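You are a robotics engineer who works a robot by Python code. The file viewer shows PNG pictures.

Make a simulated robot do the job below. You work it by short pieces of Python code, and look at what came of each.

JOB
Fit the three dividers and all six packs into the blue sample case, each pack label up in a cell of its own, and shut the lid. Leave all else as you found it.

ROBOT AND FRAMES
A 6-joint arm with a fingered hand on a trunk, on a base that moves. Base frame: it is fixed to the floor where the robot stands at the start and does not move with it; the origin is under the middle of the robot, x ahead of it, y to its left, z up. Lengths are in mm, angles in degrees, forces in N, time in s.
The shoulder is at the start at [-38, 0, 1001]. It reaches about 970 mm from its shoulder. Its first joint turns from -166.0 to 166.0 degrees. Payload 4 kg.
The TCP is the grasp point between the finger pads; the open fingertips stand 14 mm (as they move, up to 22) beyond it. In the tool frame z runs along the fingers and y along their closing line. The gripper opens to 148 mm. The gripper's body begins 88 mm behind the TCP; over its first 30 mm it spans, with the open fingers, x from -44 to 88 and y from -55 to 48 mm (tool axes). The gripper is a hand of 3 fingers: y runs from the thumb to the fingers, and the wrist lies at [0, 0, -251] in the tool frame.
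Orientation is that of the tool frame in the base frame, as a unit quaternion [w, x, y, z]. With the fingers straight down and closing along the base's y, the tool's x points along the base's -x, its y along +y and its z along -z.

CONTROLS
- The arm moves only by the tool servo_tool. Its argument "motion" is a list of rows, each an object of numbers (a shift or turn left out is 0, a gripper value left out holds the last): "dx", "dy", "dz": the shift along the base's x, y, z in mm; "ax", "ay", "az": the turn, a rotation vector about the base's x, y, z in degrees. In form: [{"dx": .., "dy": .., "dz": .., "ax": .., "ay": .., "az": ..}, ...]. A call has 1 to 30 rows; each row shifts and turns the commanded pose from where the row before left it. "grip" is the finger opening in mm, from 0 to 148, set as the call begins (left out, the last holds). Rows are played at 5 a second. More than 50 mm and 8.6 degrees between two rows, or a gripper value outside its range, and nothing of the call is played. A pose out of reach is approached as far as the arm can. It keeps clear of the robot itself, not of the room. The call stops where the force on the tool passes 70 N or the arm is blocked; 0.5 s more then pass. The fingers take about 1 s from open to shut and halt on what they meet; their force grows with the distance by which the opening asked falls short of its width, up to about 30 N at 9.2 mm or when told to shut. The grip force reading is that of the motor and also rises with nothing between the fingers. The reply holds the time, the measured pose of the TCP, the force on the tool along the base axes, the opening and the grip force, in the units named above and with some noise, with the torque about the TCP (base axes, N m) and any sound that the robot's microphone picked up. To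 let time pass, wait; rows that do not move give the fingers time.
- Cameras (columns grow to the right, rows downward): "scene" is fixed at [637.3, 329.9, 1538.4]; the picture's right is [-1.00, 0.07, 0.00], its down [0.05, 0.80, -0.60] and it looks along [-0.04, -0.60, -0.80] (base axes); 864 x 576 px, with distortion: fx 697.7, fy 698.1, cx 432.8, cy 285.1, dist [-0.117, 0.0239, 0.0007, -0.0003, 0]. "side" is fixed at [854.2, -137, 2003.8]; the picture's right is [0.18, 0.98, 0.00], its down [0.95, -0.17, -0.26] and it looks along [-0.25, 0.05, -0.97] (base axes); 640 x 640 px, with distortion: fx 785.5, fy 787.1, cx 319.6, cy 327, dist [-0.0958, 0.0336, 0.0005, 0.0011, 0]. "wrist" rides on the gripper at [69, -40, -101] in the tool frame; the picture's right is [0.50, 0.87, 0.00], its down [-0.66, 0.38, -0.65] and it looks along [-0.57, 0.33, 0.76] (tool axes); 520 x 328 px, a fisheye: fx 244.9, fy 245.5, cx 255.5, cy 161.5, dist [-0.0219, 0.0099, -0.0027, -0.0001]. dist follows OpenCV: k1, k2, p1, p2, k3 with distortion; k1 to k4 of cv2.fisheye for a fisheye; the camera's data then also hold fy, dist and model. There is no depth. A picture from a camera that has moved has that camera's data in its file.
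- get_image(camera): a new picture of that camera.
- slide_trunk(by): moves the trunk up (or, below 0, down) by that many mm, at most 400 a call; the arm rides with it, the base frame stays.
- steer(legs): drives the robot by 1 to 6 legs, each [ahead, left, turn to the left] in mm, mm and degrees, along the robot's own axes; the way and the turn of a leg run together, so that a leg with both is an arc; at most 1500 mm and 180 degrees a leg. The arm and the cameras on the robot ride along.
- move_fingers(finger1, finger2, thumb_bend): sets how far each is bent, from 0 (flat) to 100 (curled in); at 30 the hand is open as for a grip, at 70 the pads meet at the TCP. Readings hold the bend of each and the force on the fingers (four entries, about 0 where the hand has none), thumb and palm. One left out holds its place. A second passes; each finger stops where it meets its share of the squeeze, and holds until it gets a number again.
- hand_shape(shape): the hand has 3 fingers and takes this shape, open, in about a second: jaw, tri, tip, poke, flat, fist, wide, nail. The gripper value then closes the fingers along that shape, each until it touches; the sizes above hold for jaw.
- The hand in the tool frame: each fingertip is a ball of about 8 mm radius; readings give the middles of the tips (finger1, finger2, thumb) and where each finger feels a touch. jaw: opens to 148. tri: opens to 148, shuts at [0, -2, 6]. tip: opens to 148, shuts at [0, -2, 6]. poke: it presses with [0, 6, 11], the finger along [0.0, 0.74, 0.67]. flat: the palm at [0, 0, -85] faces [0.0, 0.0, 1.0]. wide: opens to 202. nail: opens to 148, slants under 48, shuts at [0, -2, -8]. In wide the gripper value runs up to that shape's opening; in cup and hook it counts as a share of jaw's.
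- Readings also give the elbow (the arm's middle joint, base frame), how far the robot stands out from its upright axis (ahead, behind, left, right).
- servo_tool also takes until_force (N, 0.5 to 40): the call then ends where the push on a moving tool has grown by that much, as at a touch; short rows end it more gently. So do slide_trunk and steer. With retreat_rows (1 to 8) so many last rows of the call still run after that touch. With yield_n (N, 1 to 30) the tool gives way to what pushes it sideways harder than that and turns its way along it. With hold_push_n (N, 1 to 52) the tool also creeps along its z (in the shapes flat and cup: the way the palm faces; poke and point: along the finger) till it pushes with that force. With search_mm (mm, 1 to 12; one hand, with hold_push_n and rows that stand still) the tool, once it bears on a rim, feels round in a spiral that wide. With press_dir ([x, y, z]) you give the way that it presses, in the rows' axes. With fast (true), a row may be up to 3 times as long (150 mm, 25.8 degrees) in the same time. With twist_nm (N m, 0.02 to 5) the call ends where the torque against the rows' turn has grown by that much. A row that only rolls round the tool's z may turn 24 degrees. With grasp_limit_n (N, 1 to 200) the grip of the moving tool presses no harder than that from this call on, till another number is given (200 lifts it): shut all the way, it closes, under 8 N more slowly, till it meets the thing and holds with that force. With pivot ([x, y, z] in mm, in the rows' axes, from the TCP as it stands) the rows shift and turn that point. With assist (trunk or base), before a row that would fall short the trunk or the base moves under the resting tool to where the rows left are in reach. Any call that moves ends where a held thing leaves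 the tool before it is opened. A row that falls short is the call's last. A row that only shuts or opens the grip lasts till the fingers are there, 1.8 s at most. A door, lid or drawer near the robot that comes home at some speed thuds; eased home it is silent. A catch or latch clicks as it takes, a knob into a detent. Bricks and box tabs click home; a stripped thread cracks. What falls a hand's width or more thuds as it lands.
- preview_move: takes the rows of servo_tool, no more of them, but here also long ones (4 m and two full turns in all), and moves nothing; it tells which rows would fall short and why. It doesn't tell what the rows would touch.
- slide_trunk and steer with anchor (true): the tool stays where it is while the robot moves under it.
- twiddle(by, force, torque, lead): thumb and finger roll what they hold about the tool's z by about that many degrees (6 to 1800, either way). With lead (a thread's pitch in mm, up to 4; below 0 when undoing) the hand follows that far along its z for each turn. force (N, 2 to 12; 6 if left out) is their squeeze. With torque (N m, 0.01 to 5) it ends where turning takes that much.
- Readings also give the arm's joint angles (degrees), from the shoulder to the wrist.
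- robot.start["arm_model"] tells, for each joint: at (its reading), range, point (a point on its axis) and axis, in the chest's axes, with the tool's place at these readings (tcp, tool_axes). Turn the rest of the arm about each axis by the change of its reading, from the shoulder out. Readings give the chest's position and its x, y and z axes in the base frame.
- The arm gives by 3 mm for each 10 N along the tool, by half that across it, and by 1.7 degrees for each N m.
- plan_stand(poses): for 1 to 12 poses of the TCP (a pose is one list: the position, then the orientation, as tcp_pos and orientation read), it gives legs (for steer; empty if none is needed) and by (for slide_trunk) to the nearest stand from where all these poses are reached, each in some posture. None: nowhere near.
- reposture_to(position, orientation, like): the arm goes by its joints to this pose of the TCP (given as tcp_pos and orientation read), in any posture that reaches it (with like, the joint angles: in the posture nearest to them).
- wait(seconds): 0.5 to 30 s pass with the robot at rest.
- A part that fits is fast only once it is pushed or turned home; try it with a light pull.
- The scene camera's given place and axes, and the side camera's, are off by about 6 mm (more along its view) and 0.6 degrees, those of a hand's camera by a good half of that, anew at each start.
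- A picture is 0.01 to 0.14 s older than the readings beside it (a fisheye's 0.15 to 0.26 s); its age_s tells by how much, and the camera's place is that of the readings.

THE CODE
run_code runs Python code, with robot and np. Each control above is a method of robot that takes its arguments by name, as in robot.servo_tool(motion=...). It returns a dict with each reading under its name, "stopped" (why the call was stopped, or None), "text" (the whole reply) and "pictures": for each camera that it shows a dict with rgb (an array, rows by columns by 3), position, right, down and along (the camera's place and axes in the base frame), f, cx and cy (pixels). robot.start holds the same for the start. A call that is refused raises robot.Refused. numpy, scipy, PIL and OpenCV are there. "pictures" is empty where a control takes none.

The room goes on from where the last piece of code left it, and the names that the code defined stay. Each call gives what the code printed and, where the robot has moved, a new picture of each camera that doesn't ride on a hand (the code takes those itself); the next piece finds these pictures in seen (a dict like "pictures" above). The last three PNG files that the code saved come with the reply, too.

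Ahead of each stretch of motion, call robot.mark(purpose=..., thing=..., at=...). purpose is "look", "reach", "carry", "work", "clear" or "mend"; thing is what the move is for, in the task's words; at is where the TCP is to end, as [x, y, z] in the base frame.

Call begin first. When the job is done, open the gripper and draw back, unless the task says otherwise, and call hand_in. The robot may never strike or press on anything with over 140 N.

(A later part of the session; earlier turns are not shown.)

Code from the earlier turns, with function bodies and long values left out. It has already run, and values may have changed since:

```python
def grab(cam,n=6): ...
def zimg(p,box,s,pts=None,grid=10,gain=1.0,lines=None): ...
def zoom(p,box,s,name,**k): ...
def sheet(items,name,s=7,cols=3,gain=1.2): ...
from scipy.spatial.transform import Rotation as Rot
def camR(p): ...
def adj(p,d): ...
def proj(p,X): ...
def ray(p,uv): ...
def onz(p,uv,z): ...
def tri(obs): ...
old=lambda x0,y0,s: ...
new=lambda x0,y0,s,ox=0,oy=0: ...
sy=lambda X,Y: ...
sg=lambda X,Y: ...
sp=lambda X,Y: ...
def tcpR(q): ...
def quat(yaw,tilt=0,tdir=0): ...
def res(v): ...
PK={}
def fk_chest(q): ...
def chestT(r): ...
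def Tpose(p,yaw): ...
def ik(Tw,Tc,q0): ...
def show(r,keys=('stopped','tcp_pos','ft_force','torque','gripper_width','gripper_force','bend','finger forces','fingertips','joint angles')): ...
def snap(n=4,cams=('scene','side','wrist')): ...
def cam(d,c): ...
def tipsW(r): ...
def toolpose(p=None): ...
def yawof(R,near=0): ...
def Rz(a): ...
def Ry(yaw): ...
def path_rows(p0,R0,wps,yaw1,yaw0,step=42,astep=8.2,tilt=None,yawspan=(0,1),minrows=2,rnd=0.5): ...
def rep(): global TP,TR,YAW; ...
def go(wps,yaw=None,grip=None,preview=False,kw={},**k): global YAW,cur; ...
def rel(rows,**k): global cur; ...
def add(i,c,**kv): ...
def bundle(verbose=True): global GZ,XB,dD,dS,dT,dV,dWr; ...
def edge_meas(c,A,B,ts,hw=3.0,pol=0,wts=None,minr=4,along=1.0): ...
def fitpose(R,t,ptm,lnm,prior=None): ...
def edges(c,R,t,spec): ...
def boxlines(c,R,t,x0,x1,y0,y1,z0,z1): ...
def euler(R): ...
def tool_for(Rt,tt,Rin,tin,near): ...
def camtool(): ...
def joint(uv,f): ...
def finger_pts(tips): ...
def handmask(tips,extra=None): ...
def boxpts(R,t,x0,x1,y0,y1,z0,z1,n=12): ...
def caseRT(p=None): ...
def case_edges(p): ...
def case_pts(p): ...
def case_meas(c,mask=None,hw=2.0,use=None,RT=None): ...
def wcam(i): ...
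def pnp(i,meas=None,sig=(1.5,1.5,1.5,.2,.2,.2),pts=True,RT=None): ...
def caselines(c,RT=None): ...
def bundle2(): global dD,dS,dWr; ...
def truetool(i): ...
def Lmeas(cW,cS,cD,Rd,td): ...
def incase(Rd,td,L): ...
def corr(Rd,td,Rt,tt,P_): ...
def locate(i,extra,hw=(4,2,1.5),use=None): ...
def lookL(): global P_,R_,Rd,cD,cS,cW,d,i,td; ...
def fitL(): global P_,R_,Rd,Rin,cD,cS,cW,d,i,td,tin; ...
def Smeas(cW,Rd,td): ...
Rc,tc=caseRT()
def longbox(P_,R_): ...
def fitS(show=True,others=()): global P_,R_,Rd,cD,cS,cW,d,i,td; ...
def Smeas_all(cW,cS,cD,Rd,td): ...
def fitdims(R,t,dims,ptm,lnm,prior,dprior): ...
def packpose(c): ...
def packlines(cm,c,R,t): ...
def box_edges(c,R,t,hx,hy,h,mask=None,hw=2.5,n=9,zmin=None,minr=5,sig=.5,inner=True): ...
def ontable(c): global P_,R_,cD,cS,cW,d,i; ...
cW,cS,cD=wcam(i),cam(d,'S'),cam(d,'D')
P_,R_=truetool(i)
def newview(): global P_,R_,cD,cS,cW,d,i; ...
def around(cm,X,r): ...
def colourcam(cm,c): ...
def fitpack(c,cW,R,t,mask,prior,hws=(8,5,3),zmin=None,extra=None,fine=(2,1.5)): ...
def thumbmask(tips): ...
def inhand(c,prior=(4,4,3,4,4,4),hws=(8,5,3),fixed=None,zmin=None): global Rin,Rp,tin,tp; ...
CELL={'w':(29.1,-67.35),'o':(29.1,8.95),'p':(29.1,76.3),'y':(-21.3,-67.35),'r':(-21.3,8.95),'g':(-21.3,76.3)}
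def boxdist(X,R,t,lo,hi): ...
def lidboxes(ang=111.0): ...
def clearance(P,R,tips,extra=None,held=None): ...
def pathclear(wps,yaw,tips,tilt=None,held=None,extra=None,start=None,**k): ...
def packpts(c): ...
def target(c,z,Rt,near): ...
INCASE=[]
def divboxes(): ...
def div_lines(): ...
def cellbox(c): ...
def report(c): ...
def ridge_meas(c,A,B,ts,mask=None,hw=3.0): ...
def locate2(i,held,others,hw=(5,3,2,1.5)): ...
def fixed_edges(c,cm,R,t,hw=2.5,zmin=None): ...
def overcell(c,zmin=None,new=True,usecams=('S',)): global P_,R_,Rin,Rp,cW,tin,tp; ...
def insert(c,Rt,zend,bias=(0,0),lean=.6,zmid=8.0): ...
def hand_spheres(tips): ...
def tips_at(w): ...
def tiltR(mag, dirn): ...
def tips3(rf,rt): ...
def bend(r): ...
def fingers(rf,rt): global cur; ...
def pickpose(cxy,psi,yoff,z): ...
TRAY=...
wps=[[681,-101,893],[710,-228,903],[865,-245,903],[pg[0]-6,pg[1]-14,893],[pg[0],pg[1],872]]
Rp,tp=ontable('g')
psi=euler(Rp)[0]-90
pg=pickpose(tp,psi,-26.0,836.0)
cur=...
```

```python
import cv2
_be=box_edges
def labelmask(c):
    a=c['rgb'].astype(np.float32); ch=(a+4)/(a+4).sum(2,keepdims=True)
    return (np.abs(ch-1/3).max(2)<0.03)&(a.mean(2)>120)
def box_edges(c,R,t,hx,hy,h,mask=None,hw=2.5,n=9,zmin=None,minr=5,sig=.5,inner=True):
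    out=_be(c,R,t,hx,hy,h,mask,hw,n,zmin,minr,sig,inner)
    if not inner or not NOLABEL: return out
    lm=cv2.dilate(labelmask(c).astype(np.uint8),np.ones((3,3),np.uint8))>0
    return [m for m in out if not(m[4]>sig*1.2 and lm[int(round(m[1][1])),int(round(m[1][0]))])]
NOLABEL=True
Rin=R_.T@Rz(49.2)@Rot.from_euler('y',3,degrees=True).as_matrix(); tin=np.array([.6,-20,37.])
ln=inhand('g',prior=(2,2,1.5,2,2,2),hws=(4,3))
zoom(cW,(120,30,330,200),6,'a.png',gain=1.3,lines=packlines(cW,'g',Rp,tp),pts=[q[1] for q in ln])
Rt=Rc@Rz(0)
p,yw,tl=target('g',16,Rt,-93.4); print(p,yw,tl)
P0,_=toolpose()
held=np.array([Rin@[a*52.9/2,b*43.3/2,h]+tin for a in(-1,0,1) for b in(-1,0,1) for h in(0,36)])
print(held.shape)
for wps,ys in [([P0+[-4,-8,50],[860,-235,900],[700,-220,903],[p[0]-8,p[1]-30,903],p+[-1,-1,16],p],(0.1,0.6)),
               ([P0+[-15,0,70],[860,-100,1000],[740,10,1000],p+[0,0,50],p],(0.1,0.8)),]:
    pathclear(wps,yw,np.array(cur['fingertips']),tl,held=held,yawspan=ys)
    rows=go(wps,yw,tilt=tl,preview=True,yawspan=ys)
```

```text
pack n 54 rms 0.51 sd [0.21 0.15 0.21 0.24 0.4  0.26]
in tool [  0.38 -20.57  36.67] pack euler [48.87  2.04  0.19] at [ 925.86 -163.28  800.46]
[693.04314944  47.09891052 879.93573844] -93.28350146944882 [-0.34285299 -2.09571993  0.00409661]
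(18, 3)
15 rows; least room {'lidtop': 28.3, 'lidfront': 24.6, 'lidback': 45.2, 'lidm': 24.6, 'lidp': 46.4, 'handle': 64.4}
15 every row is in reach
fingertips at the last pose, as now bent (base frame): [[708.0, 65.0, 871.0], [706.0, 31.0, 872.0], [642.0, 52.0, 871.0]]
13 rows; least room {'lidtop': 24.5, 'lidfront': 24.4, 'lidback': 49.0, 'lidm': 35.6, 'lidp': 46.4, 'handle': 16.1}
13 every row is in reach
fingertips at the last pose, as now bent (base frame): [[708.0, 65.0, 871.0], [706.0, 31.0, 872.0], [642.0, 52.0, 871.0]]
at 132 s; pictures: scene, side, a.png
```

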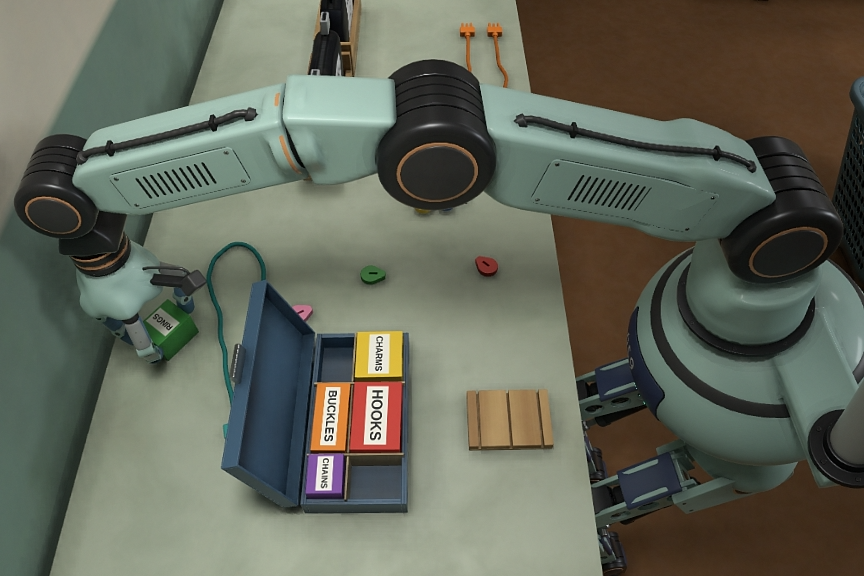

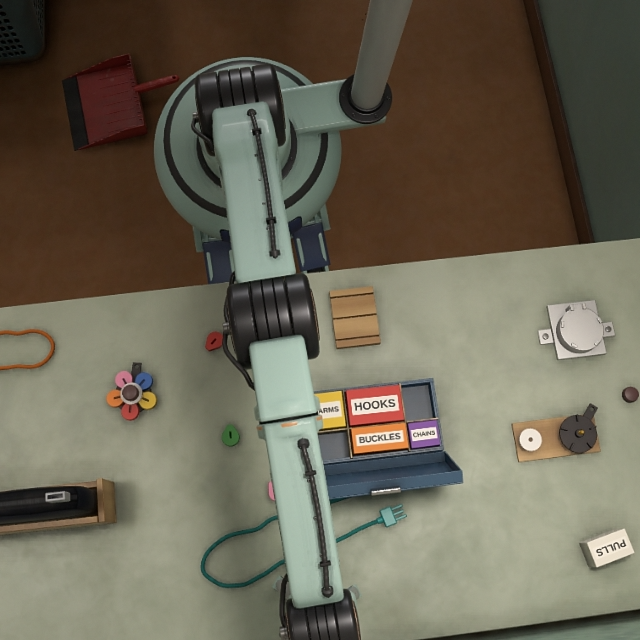

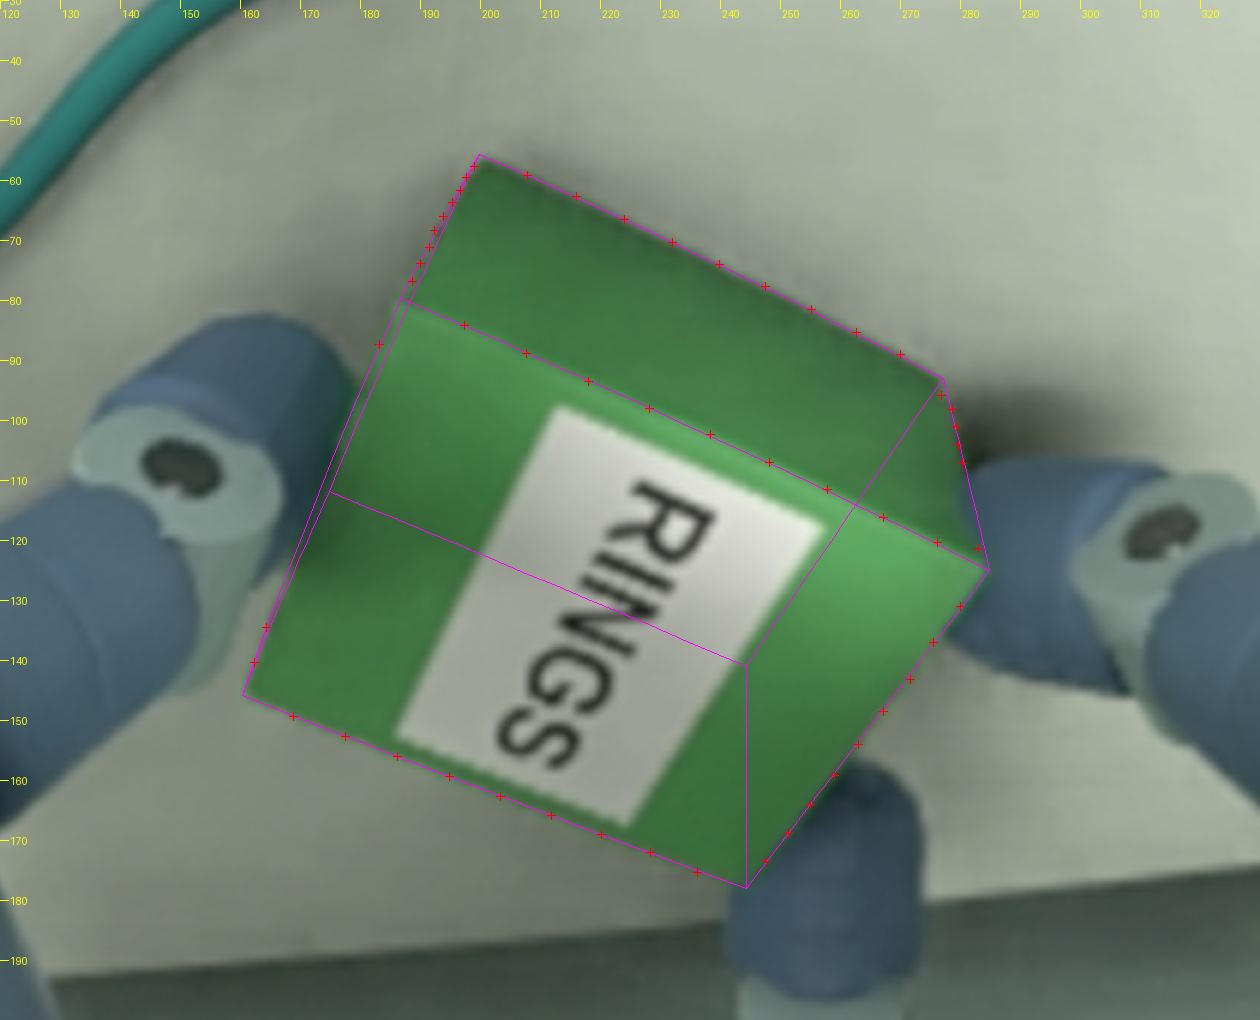

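```python
robot.mark(purpose='carry',thing='RINGS pack',at=[693,47,861])
wps=[P0+[-4,-8,50],[860,-238,900],[700,-224,903],[p[0]-8,p[1]-30,903],p+[-1,-1,16],p]
go(wps,yw,tilt=tl,yawspan=(0.1,0.6))
overcell('g')
```

```text
t 136.1 stop: None | TP [693.63  49.4  878.38] yaw -93.11 ztilt [ 2.08 -0.3 ] | read [695.2, 49.1, 878.6] F [0.2, 0.2, -1.0] T [0.04, -0.05, -0.02] w 51.8 gf 8.5
   tips [[16.9, 14.0, 8.4], [-15.4, 13.8, 6.7], [0.1, -51.1, 5.7]] bend [62.0, 62.0, 48.0] ff [4.0, 3.9, 0.1, 0.1, 7.9, 0.0] q [-24.7, 15.1, 0.0, 104.5, -7.6, 48.6, 32.4]
   >> ['touch: [[17.2, 8.2, 8.2], [-16.3, 7.8, 6.4], [0.1, -45.6, 7.0]]', "joints allow a turn about the tool's z of: [140.0, -200.0]"]
pack n 47 rms 0.56 sd [0.19 0.16 0.23 0.33 0.35 0.24]
in tool [  0.48 -19.44  36.91] pack euler [-2.51  1.15  0.  ] at [675.6   50.73 840.78]
view 52 n 33 rms 0.72 dV [-0.73  2.13 -0.86 -0.09 -0.    0.  ] sd [0.48 0.78 0.45]
pack bottom in case frame [-19.8   77.22  16.4 ] off cell [1.5  0.92] yaw 0.87 lean(x,y) [1.1 0.1]
pack n 76 rms 1.79 sd [0.18 0.17 0.24 0.37 0.36 0.27]
in tool [  0.43 -18.84  37.27] pack euler [-1.48 -0.05  0.21] at [676.05  49.18 842.59]
pack bottom in case frame [-19.18  77.18  16.06] off cell [2.12 0.88] yaw 1.91 lean(x,y) [-0.04 -0.21]
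at 136 s; pictures: scene, side, a.png, b.png
```

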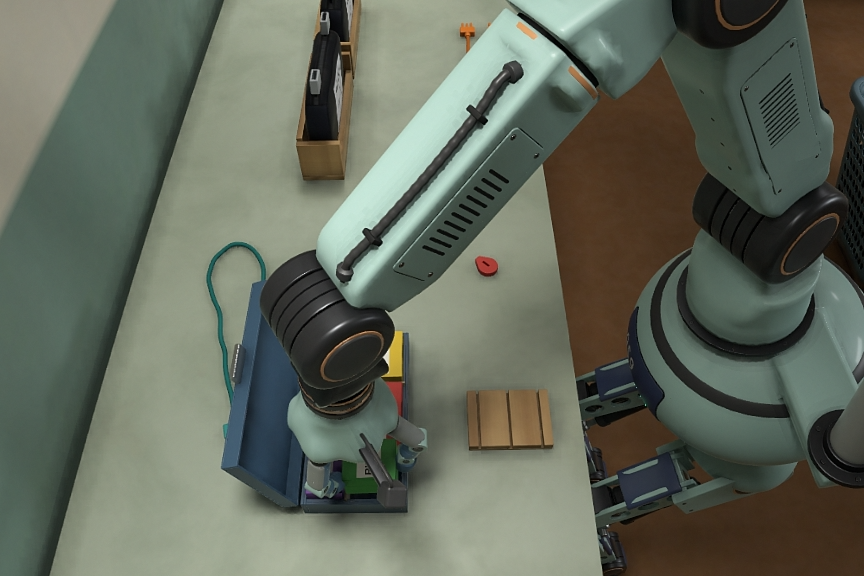

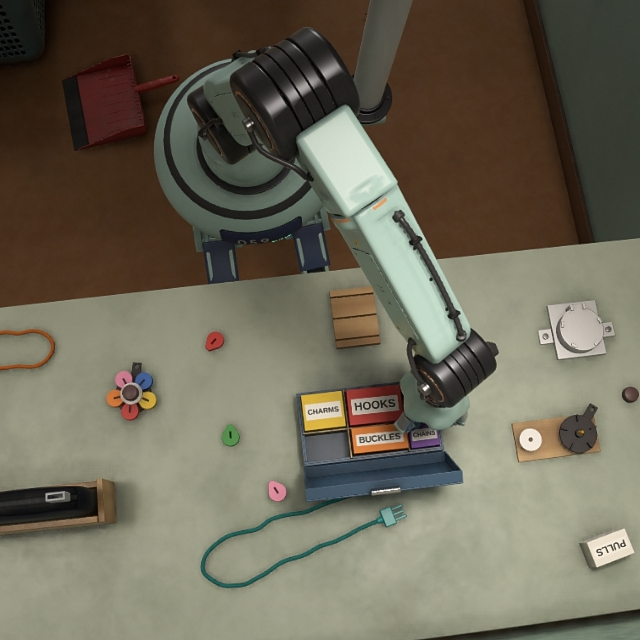

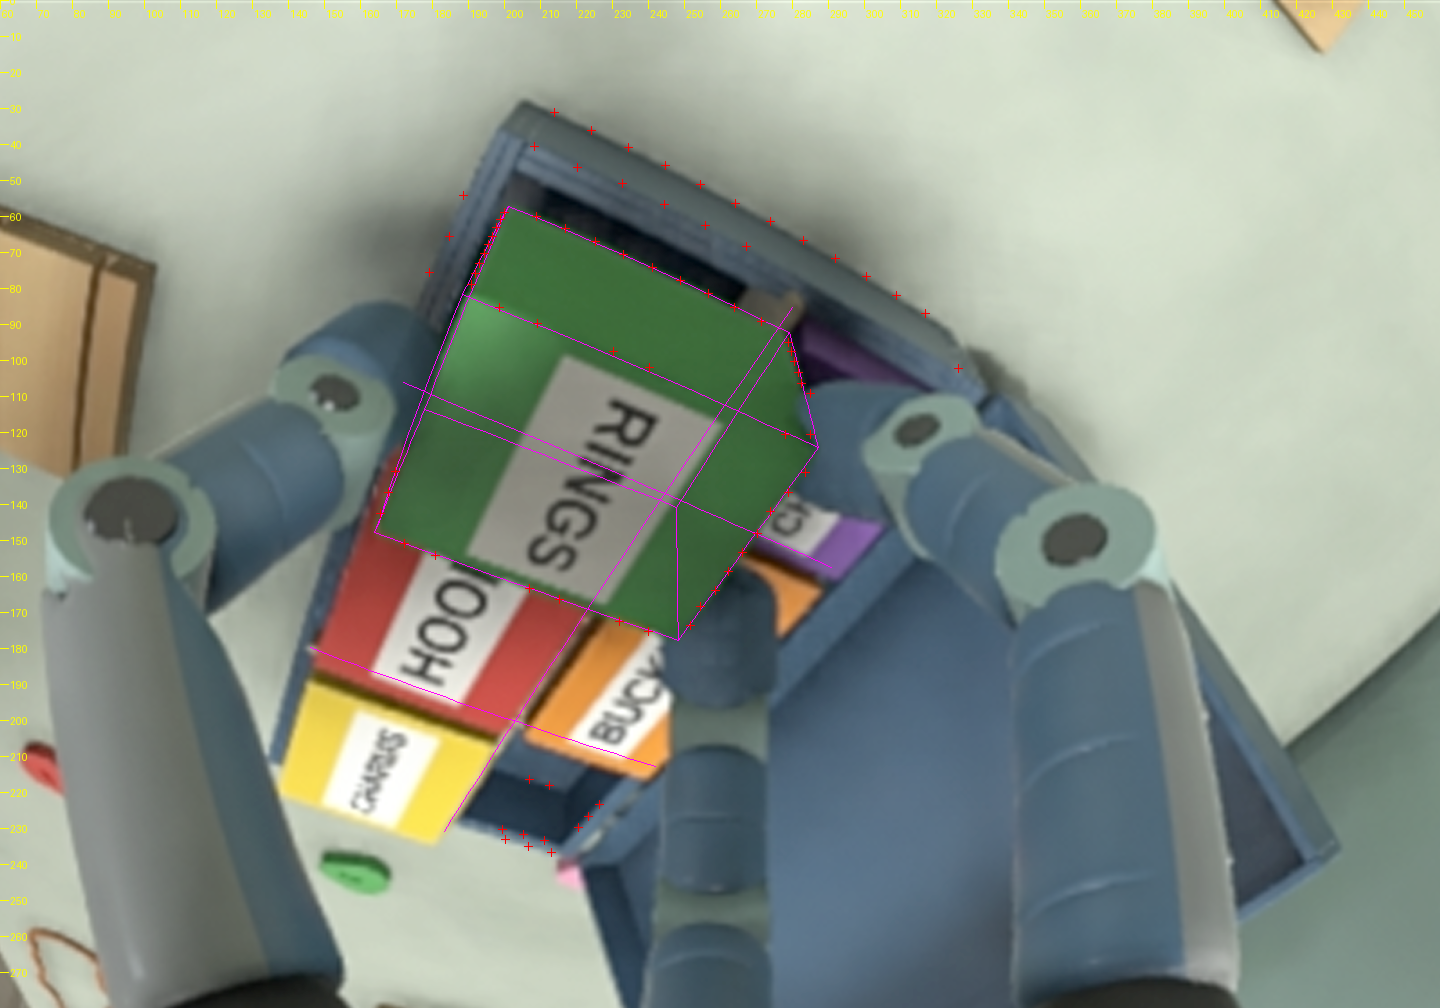

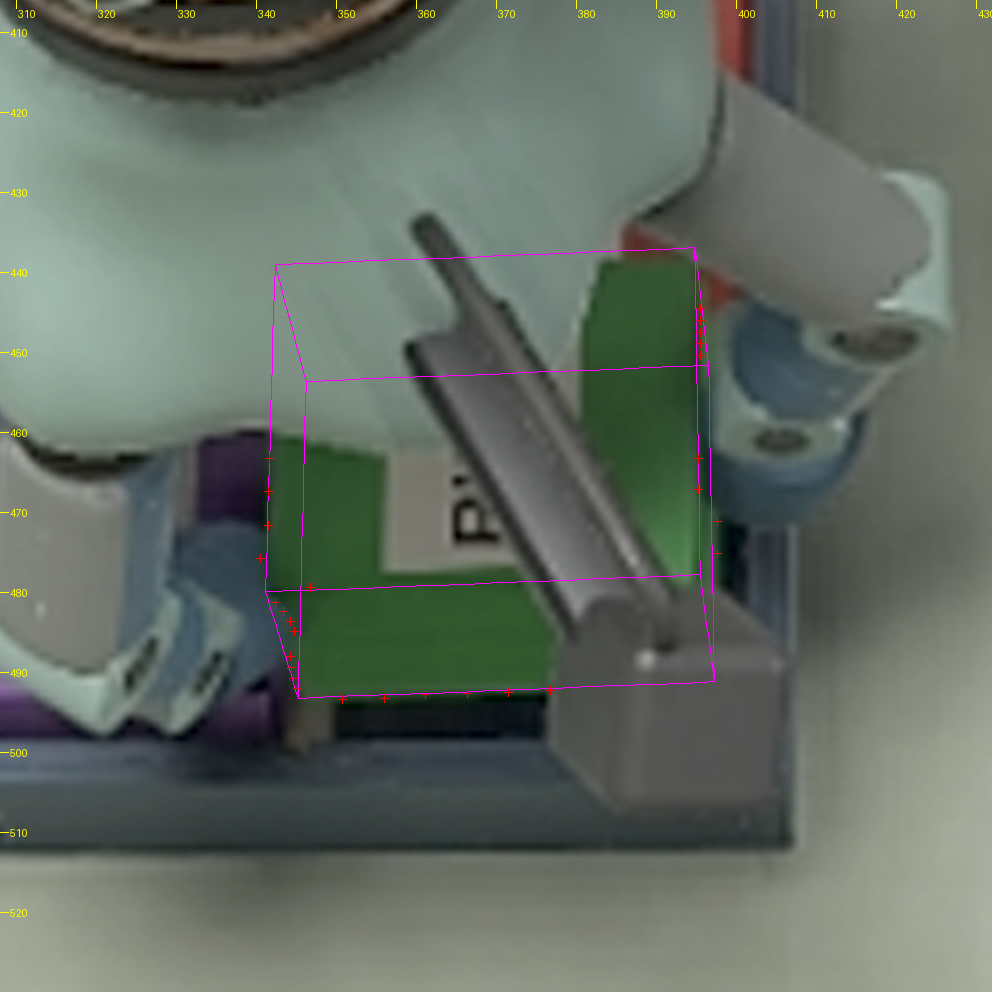

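```python
ln=inhand('g',prior=(1,1,1,1,1,1),hws=(3,)); report('g')
insert('g',Rt,-3.5,bias=(-0.3,-0.4),lean=0.3,zmid=10)
overcell('g',zmin=tc[2]+9,usecams=())
```

```text
pack n 47 rms 0.63 sd [0.19 0.16 0.24 0.33 0.35 0.25]
in tool [  0.45 -19.41  36.96] pack euler [-2.51  1.02 -0.13] at [675.47  49.24 842.88]
pack bottom in case frame [-19.76  77.2   16.35] off cell [1.54 0.9 ] yaw 0.88 lean(x,y) [1.01 0.15]
[-2.13 -1.48 -6.25] [ 0.02 -0.31 -0.88]
t 138.7 stop: stopped in row 10: the force on the tool changed by as much as was asked; the commanded pose now lies on the row's line, as far along as the tool got | TP [690.71  47.58 859.89] yaw -93.88 ztilt [ 2.16 -0.21] | read [691.7, 48.5, 859.5] F [-0.6, 0.7, 0.2] T [0.01, -0.02, 0.01] w 51.8 gf 8.9
   tips [[16.9, 14.0, 8.4], [-15.4, 13.8, 6.7], [0.0, -50.1, 6.6]] bend [62.0, 62.0, 48.0] ff [4.6, 4.6, 0.0, 0.1, 8.5, 0.0] q [-24.5, 16.4, 0.0, 106.1, -7.9, 45.5, 33.5]
   >> ['touch: [[16.7, 9.9, 9.7], [-15.9, 9.3, 6.4], [0.0, -45.1, 7.0]]', "joints allow a turn about the tool's z of: [140.0, -200.0]", "stopped in row 10: the force on the tool changed by as much as was asked; the commanded pose now lies on the row's line, as far along as the tool got"]
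pack n 32 rms 0.66 sd [0.29 0.34 0.3  0.47 0.5  0.35]
in tool [  0.04 -18.94  37.39] pack euler [-2.86  0.51  0.19] at [673.24  48.76 821.81]
view 53 n 33 rms 0.54 dV [ 0.28  0.67  0.28 -0.07 -0.01  0.04] sd [0.42 0.6  0.41]
pack bottom in case frame [-21.31  75.99  -4.4 ] off cell [-0.01 -0.31] yaw 0.49 lean(x,y) [ 0.46 -0.14]
pack n 34 rms 0.72 sd [0.3  0.35 0.32 0.45 0.5  0.35]
in tool [  0.06 -19.04  37.31] pack euler [-3.08  0.56  0.2 ] at [673.74  48.15 822.21]
pack bottom in case frame [-21.42  76.01  -4.33] off cell [-0.12 -0.29] yaw 0.31 lean(x,y) [ 0.56 -0.2 ]
at 139 s; pictures: scene, side, a.png, b.png
```

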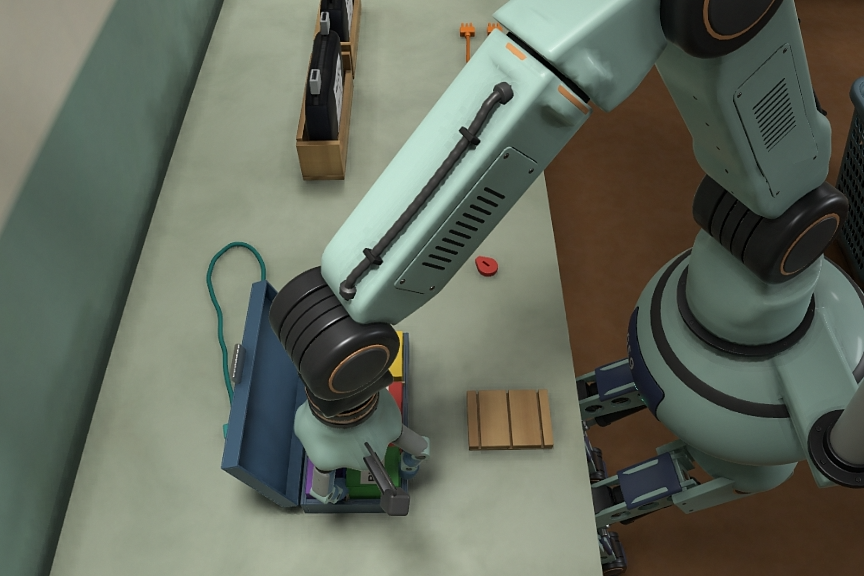

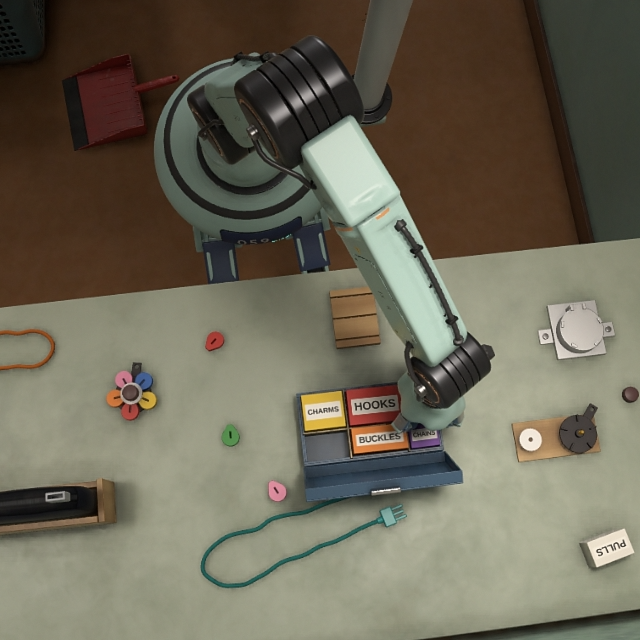

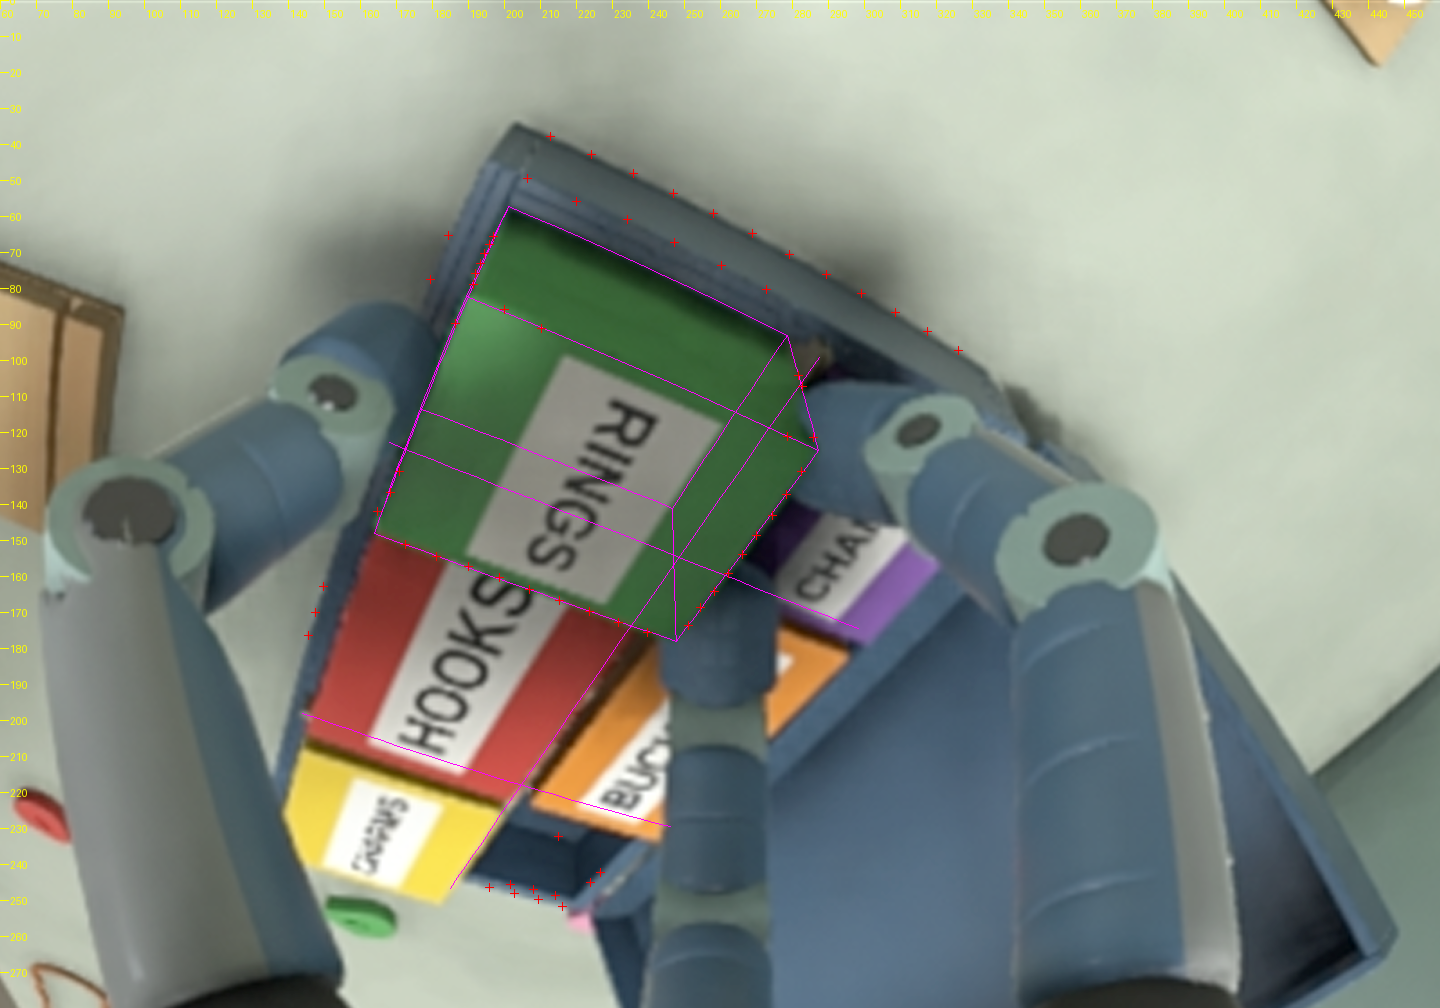

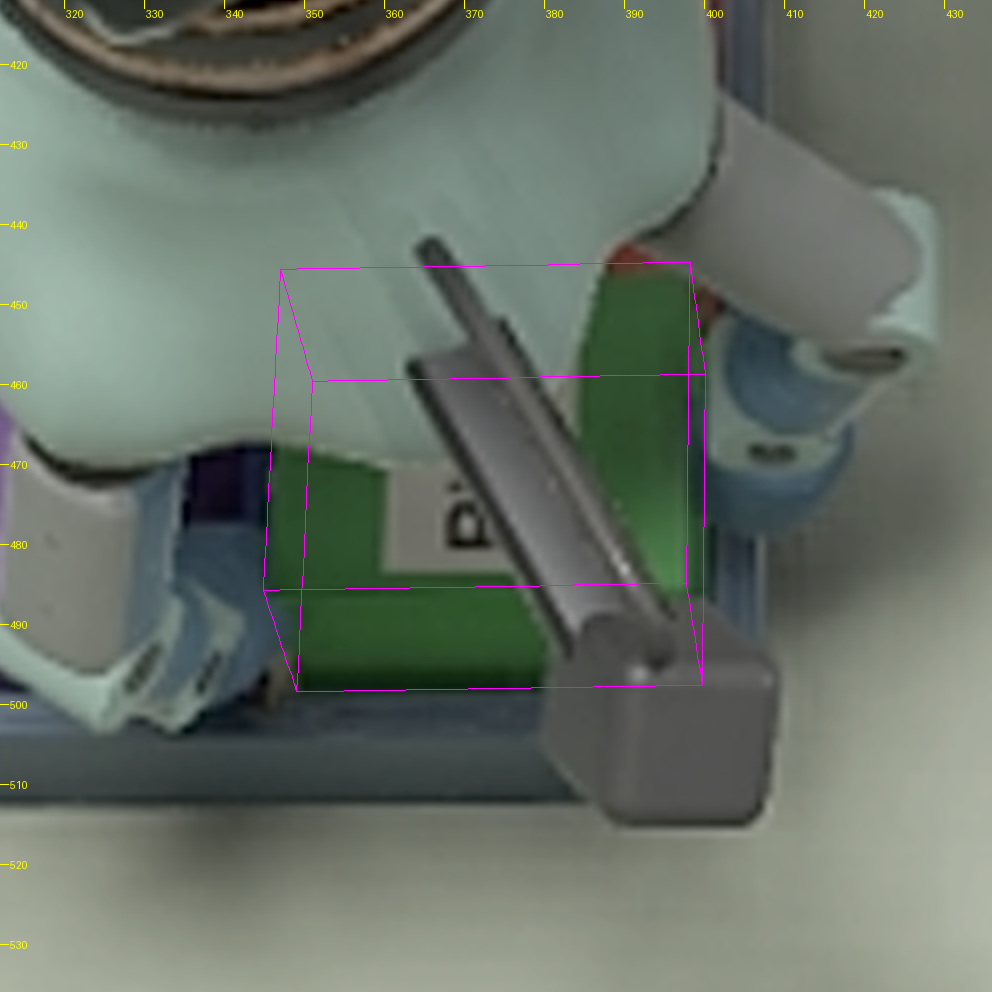

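```python
robot.mark(purpose='clear',thing='RINGS pack',at=[692,48,860])
cur=robot.move_fingers(finger1=59.5,finger2=59.5,thumb_bend=38); rep()
newview()
zoom(cW,(60,0,460,280),3.6,'a.png',gain=1.3,lines=packlines(cW,'g',Rc@Rz(0),tc+Rc@np.array([*CELL['g'],-23.5])))
psi=PK['w']['yaw']-90; pg=pickpose(PK['w']['c'],psi,-30,836); print(psi,pg)
pl=tc+Rc@np.array([29.1,-67.35+24,35])
print(robot.plan_stand(poses=[list(pg)+list(quat(psi)),list(pg+[0,0,45])+list(quat(psi)),list(pl)+list(quat(-3.4))]))
print('wall foot',onz(cD,(560,140),0),onz(cD,(530,10),0),onz(cD,(583,240),0))
print('table far edge',onz(cD,(640,617),799),onz(cD,(440,638),799))
zoom(cD,(490,270,640,600),4,'b.png',gain=1.2)
```

```text
t 140.0 stop: None | TP [690.84  47.64 859.79] yaw -93.89 ztilt [ 2.13 -0.23] | read [691.8, 48.5, 859.4] F [0.01, 0.02, 0.13] T [-0.02, 0.03, 0.01] w 70.5 gf 0.0
   tips [[24.1, 14.3, 6.4], [-24.1, 14.2, 5.5], [0.4, -68.0, 5.6]] bend [59.0, 59.0, 40.0] ff [0.0, 0.0, 0.0, 0.0, 0.1, 0.0] q [-24.5, 16.4, 0.0, 106.1, -7.9, 45.6, 33.5]
8.892040936304326 [931.17727929 311.12979544 836.        ]
{'stopped': None, 'text': 'legs: [[150.0, 375.0, 0.0]]\nby: -100.0', 'legs': [[150.0, 375.0, 0.0]], 'by': -100.0, 'pictures': {}}
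wall foot [-117.75501313  740.11178206    0.        ] [-563.43051568  768.56404704    0.        ] [191.08271157 722.74120763   0.        ]
table far edge [1044.23197251  312.77505157  799.        ] [1016.65571659   15.0770323   799.        ]
at 140 s; pictures: scene, side, a.png, b.png
```

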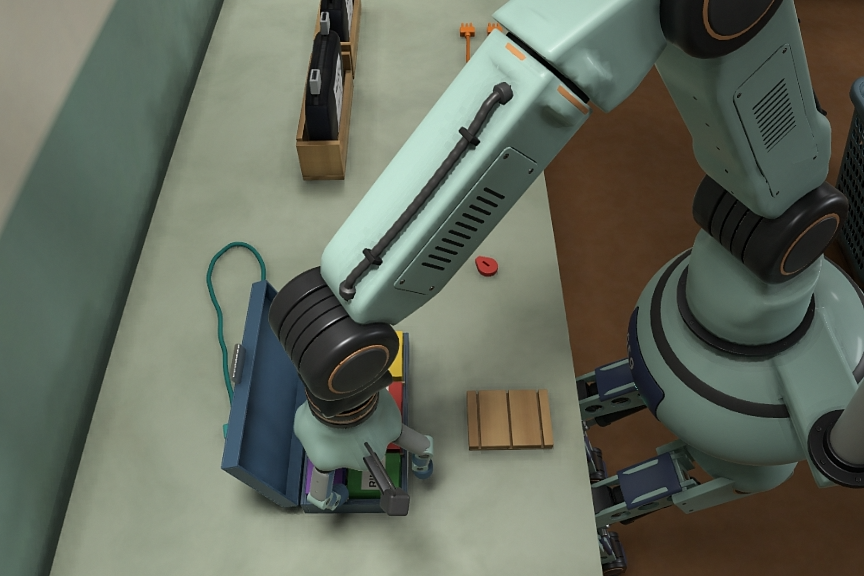

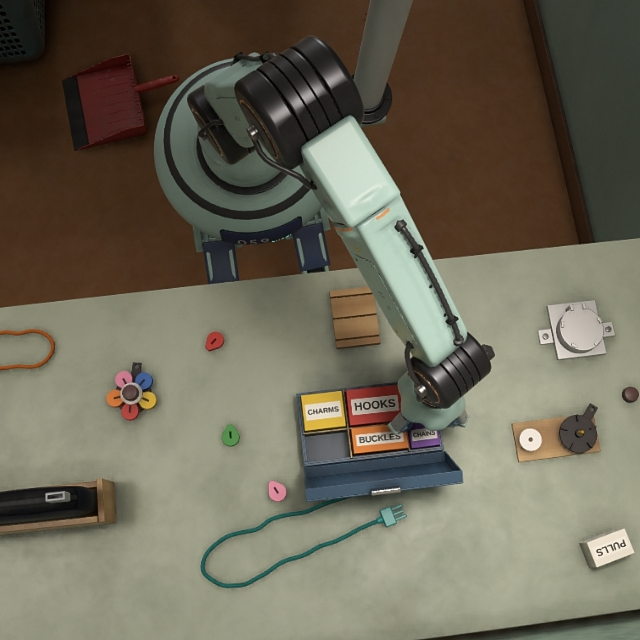

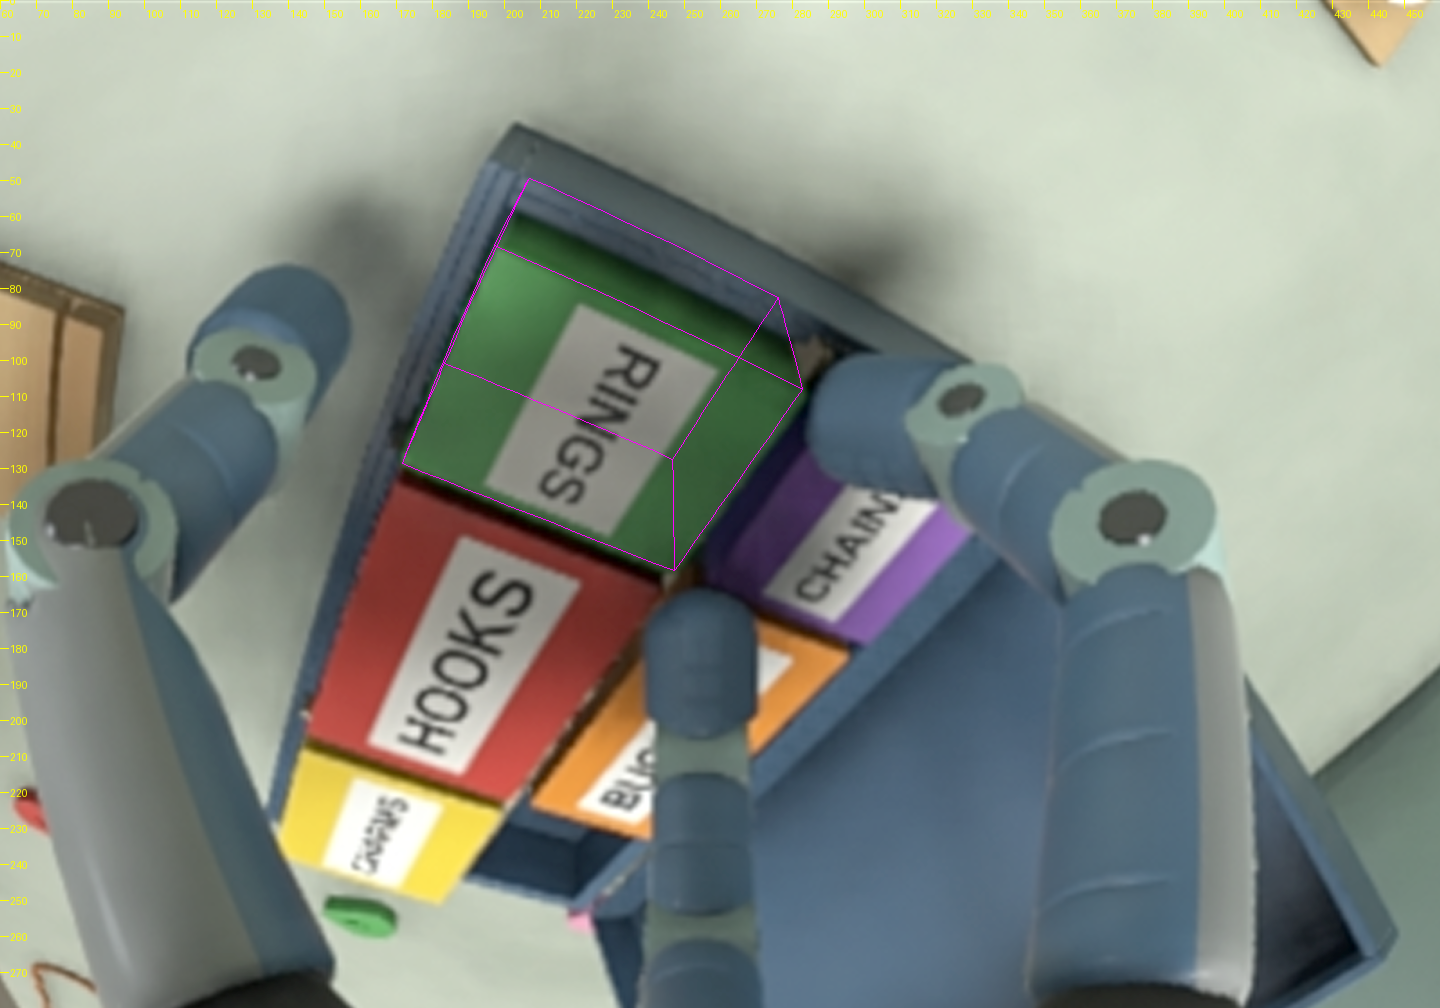

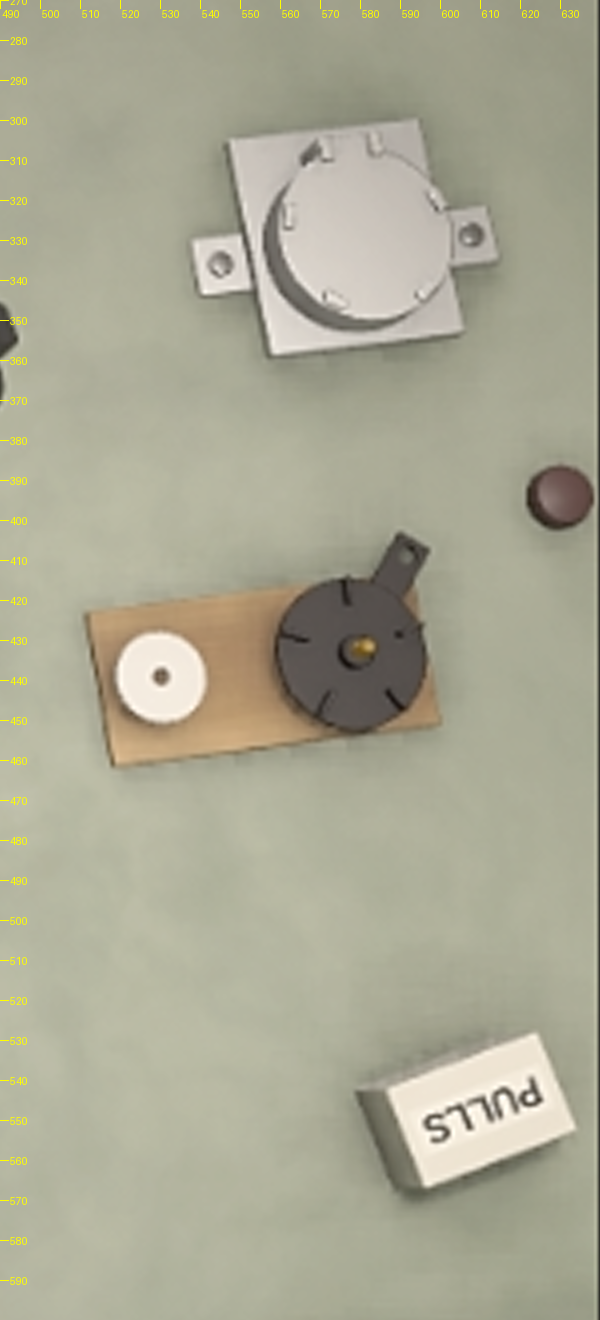

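```python
INCASE.append('g')
robot.mark(purpose='reach',thing='PULLS pack',at=[931,311,836])
wps=[[690,50,885],[688,75,908]]
pathclear(wps,-80,np.array(cur['fingertips']),yawspan=(0.3,1))
for s in np.linspace(0,1,6): print(min(clearance(np.array([688+35*s,75+250*s,908]),Ry(-80),np.array(cur['fingertips'])).values()),end=' ')
go(wps,-80,yawspan=(0.3,1))
cur=robot.steer(legs=[[35,250,0]]); rep(); print(cur['text'])
```

```text
4 rows; least room {'lidtop': 56.4, 'lidfront': 57.9, 'lidback': 41.1, 'lidm': 135.2, 'lidp': 40.9, 'handle': 72.4}
57.9 54.5 74.8 113.7 158.8 206.2 t 141.2 stop: None | TP [689.08  75.23 908.35] yaw -80.03 ztilt [0.33 0.19] | read [690.1, 76.3, 908.3] F [0.1, 0.3, 0.2] T [0.0, -0.01, 0.03] w 73.2 gf 0.0
   tips [[24.1, 14.3, 6.4], [-24.8, 14.9, 5.7], [0.7, -71.4, 6.0]] bend [59.0, 59.0, 39.0] ff [0.1, 0.0, 0.0, 0.1, 0.0, 0.0] q [-27.7, 14.7, 0.0, 99.9, -6.2, 55.3, 21.0]
   >> ["joints allow a turn about the tool's z of: [150.0, -190.0]"]
t 144.3 stop: None | TP [724.35 325.92 908.11] yaw -80.26 ztilt [0.17 0.19] | read [724.8, 325.5, 907.8] F [0.7, 0.3, 0.4] T [-0.01, 0.02, 0.03] w 73.2 gf 0.0
   tips [[24.1, 14.3, 6.4], [-24.8, 13.2, 5.8], [0.7, -71.4, 6.0]] bend [59.0, 59.0, 39.0] ff [0.0, 0.1, 0.0, 0.0, 0.0, 0.0] q [-27.6, 14.7, 0.0, 99.9, -6.1, 55.2, 21.0]
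time: 144.3
tcp_pos: [724.8, 325.5, 907.8]
orientation: [-0.001, 0.646, 0.764, 0.003]
ft_force: [0.7, 0.3, 0.4]
torque: [-0.01, 0.02, 0.03]
gripper_width: 73.2
gripper_force: 0.0
shape: fingers
bend: [59.0, 59.0, 39.0]
finger forces: [0.0, 0.1, 0.0, 0.0, 0.0, 0.0]
fingertips: [[24.1, 14.3, 6.4], [-24.8, 13.2, 5.8], [0.7, -71.4, 6.0]]
joint angles: [-27.6, 14.7, 0.0, 99.9, -6.1, 55.2, 21.0]
elbow: [458.3, 173.7, 1322.6]
trunk travel left (down, up): [-150.0, 167.0]
robot x, y, heading: [312.9, 107.3, 0.2]
stands out: [469.0, 316.0, 338.0, 260.0]
chest position: [245.6, 110.9, 1006.8]
chest axes: [[0.9806, 0.0002, -0.196], [-0.0002, 1.0, -0.0002], [0.196, 0.0002, 0.9806]]
at 144 s; pictures: scene, side
```

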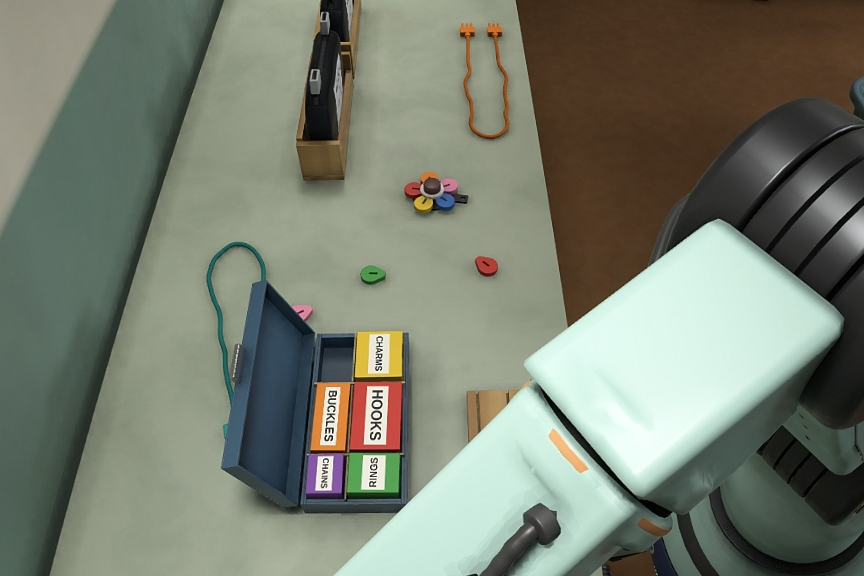

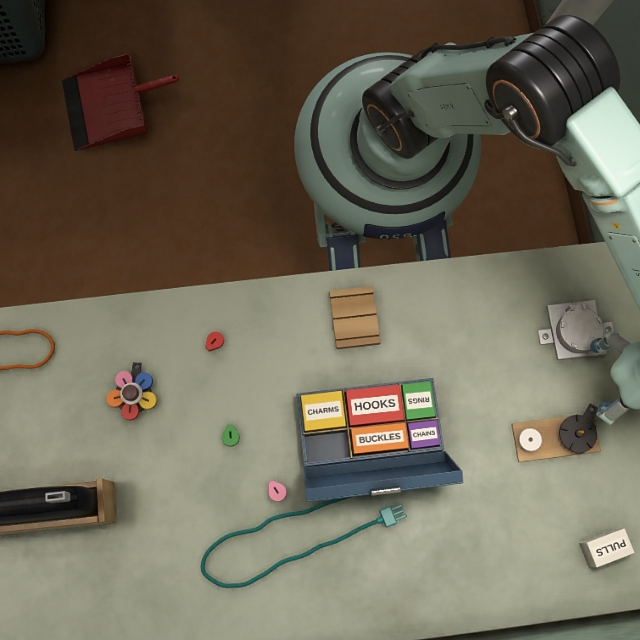

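```python
pg=pickpose(PK['w']['c'],psi,-31,836)
wps=[[pg[0]-25,pg[1],903],[pg[0],pg[1],872]]
rows=go(wps,psi,preview=True,yawspan=(0,0.92))
go(wps,psi,yawspan=(0,0.92))
fingers(20,75)
NOLABEL=False
newview(); Rp,tp=ontable('w')
```

```text
14 every row is in reach
fingertips at the last pose, as now bent (base frame): [[905.0, 322.0, 866.0], [954.0, 330.0, 866.0], [942.0, 242.0, 866.0]]
t 147.5 stop: None | TP [931.02 312.31 871.07] yaw 8.69 ztilt [0.06 0.16] | read [930.0, 312.5, 871.8] F [0.2, 0.4, 0.1] T [0.01, -0.02, 0.0] w 73.2 gf 0.1
   tips [[24.1, 14.3, 6.4], [-24.8, 13.2, 5.8], [0.7, -71.4, 6.0]] bend [59.0, 59.0, 39.0] ff [0.0, 0.0, 0.0, 0.1, 0.1, 0.0] q [-18.0, 48.3, 0.0, 43.4, -3.5, 77.6, -80.2]
   >> ["joints allow a turn about the tool's z of: [250.0, -90.0]"]
t 148.7 stop: None | TP [931.12 312.27 870.61] yaw 8.65 ztilt [0.1  0.17] | read [930.1, 312.4, 871.3] F [-0.26, -0.04, -0.17] T [-0.01, 0.03, 0.03] w 78.8 gf 0.1
   tips [[18.3, 11.3, 5.9], [-18.9, 10.9, 5.6], [0.0, -82.5, 5.3]] bend [63.0, 63.0, 34.0] ff [0.0, 0.0, 0.1, 0.1, 0.1, 0.0] q [-18.0, 48.3, 0.0, 43.5, -3.5, 77.4, -80.1]
pack n 60 rms 0.67 sd [0.08 0.12 0.21 0.05 0.05 0.3 ]
pack at [936.13 281.72 798.75] [98.48  0.01 -0.  ] was [935.8 281.5] 98.9
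at 149 s; pictures: scene, side, a.png
```

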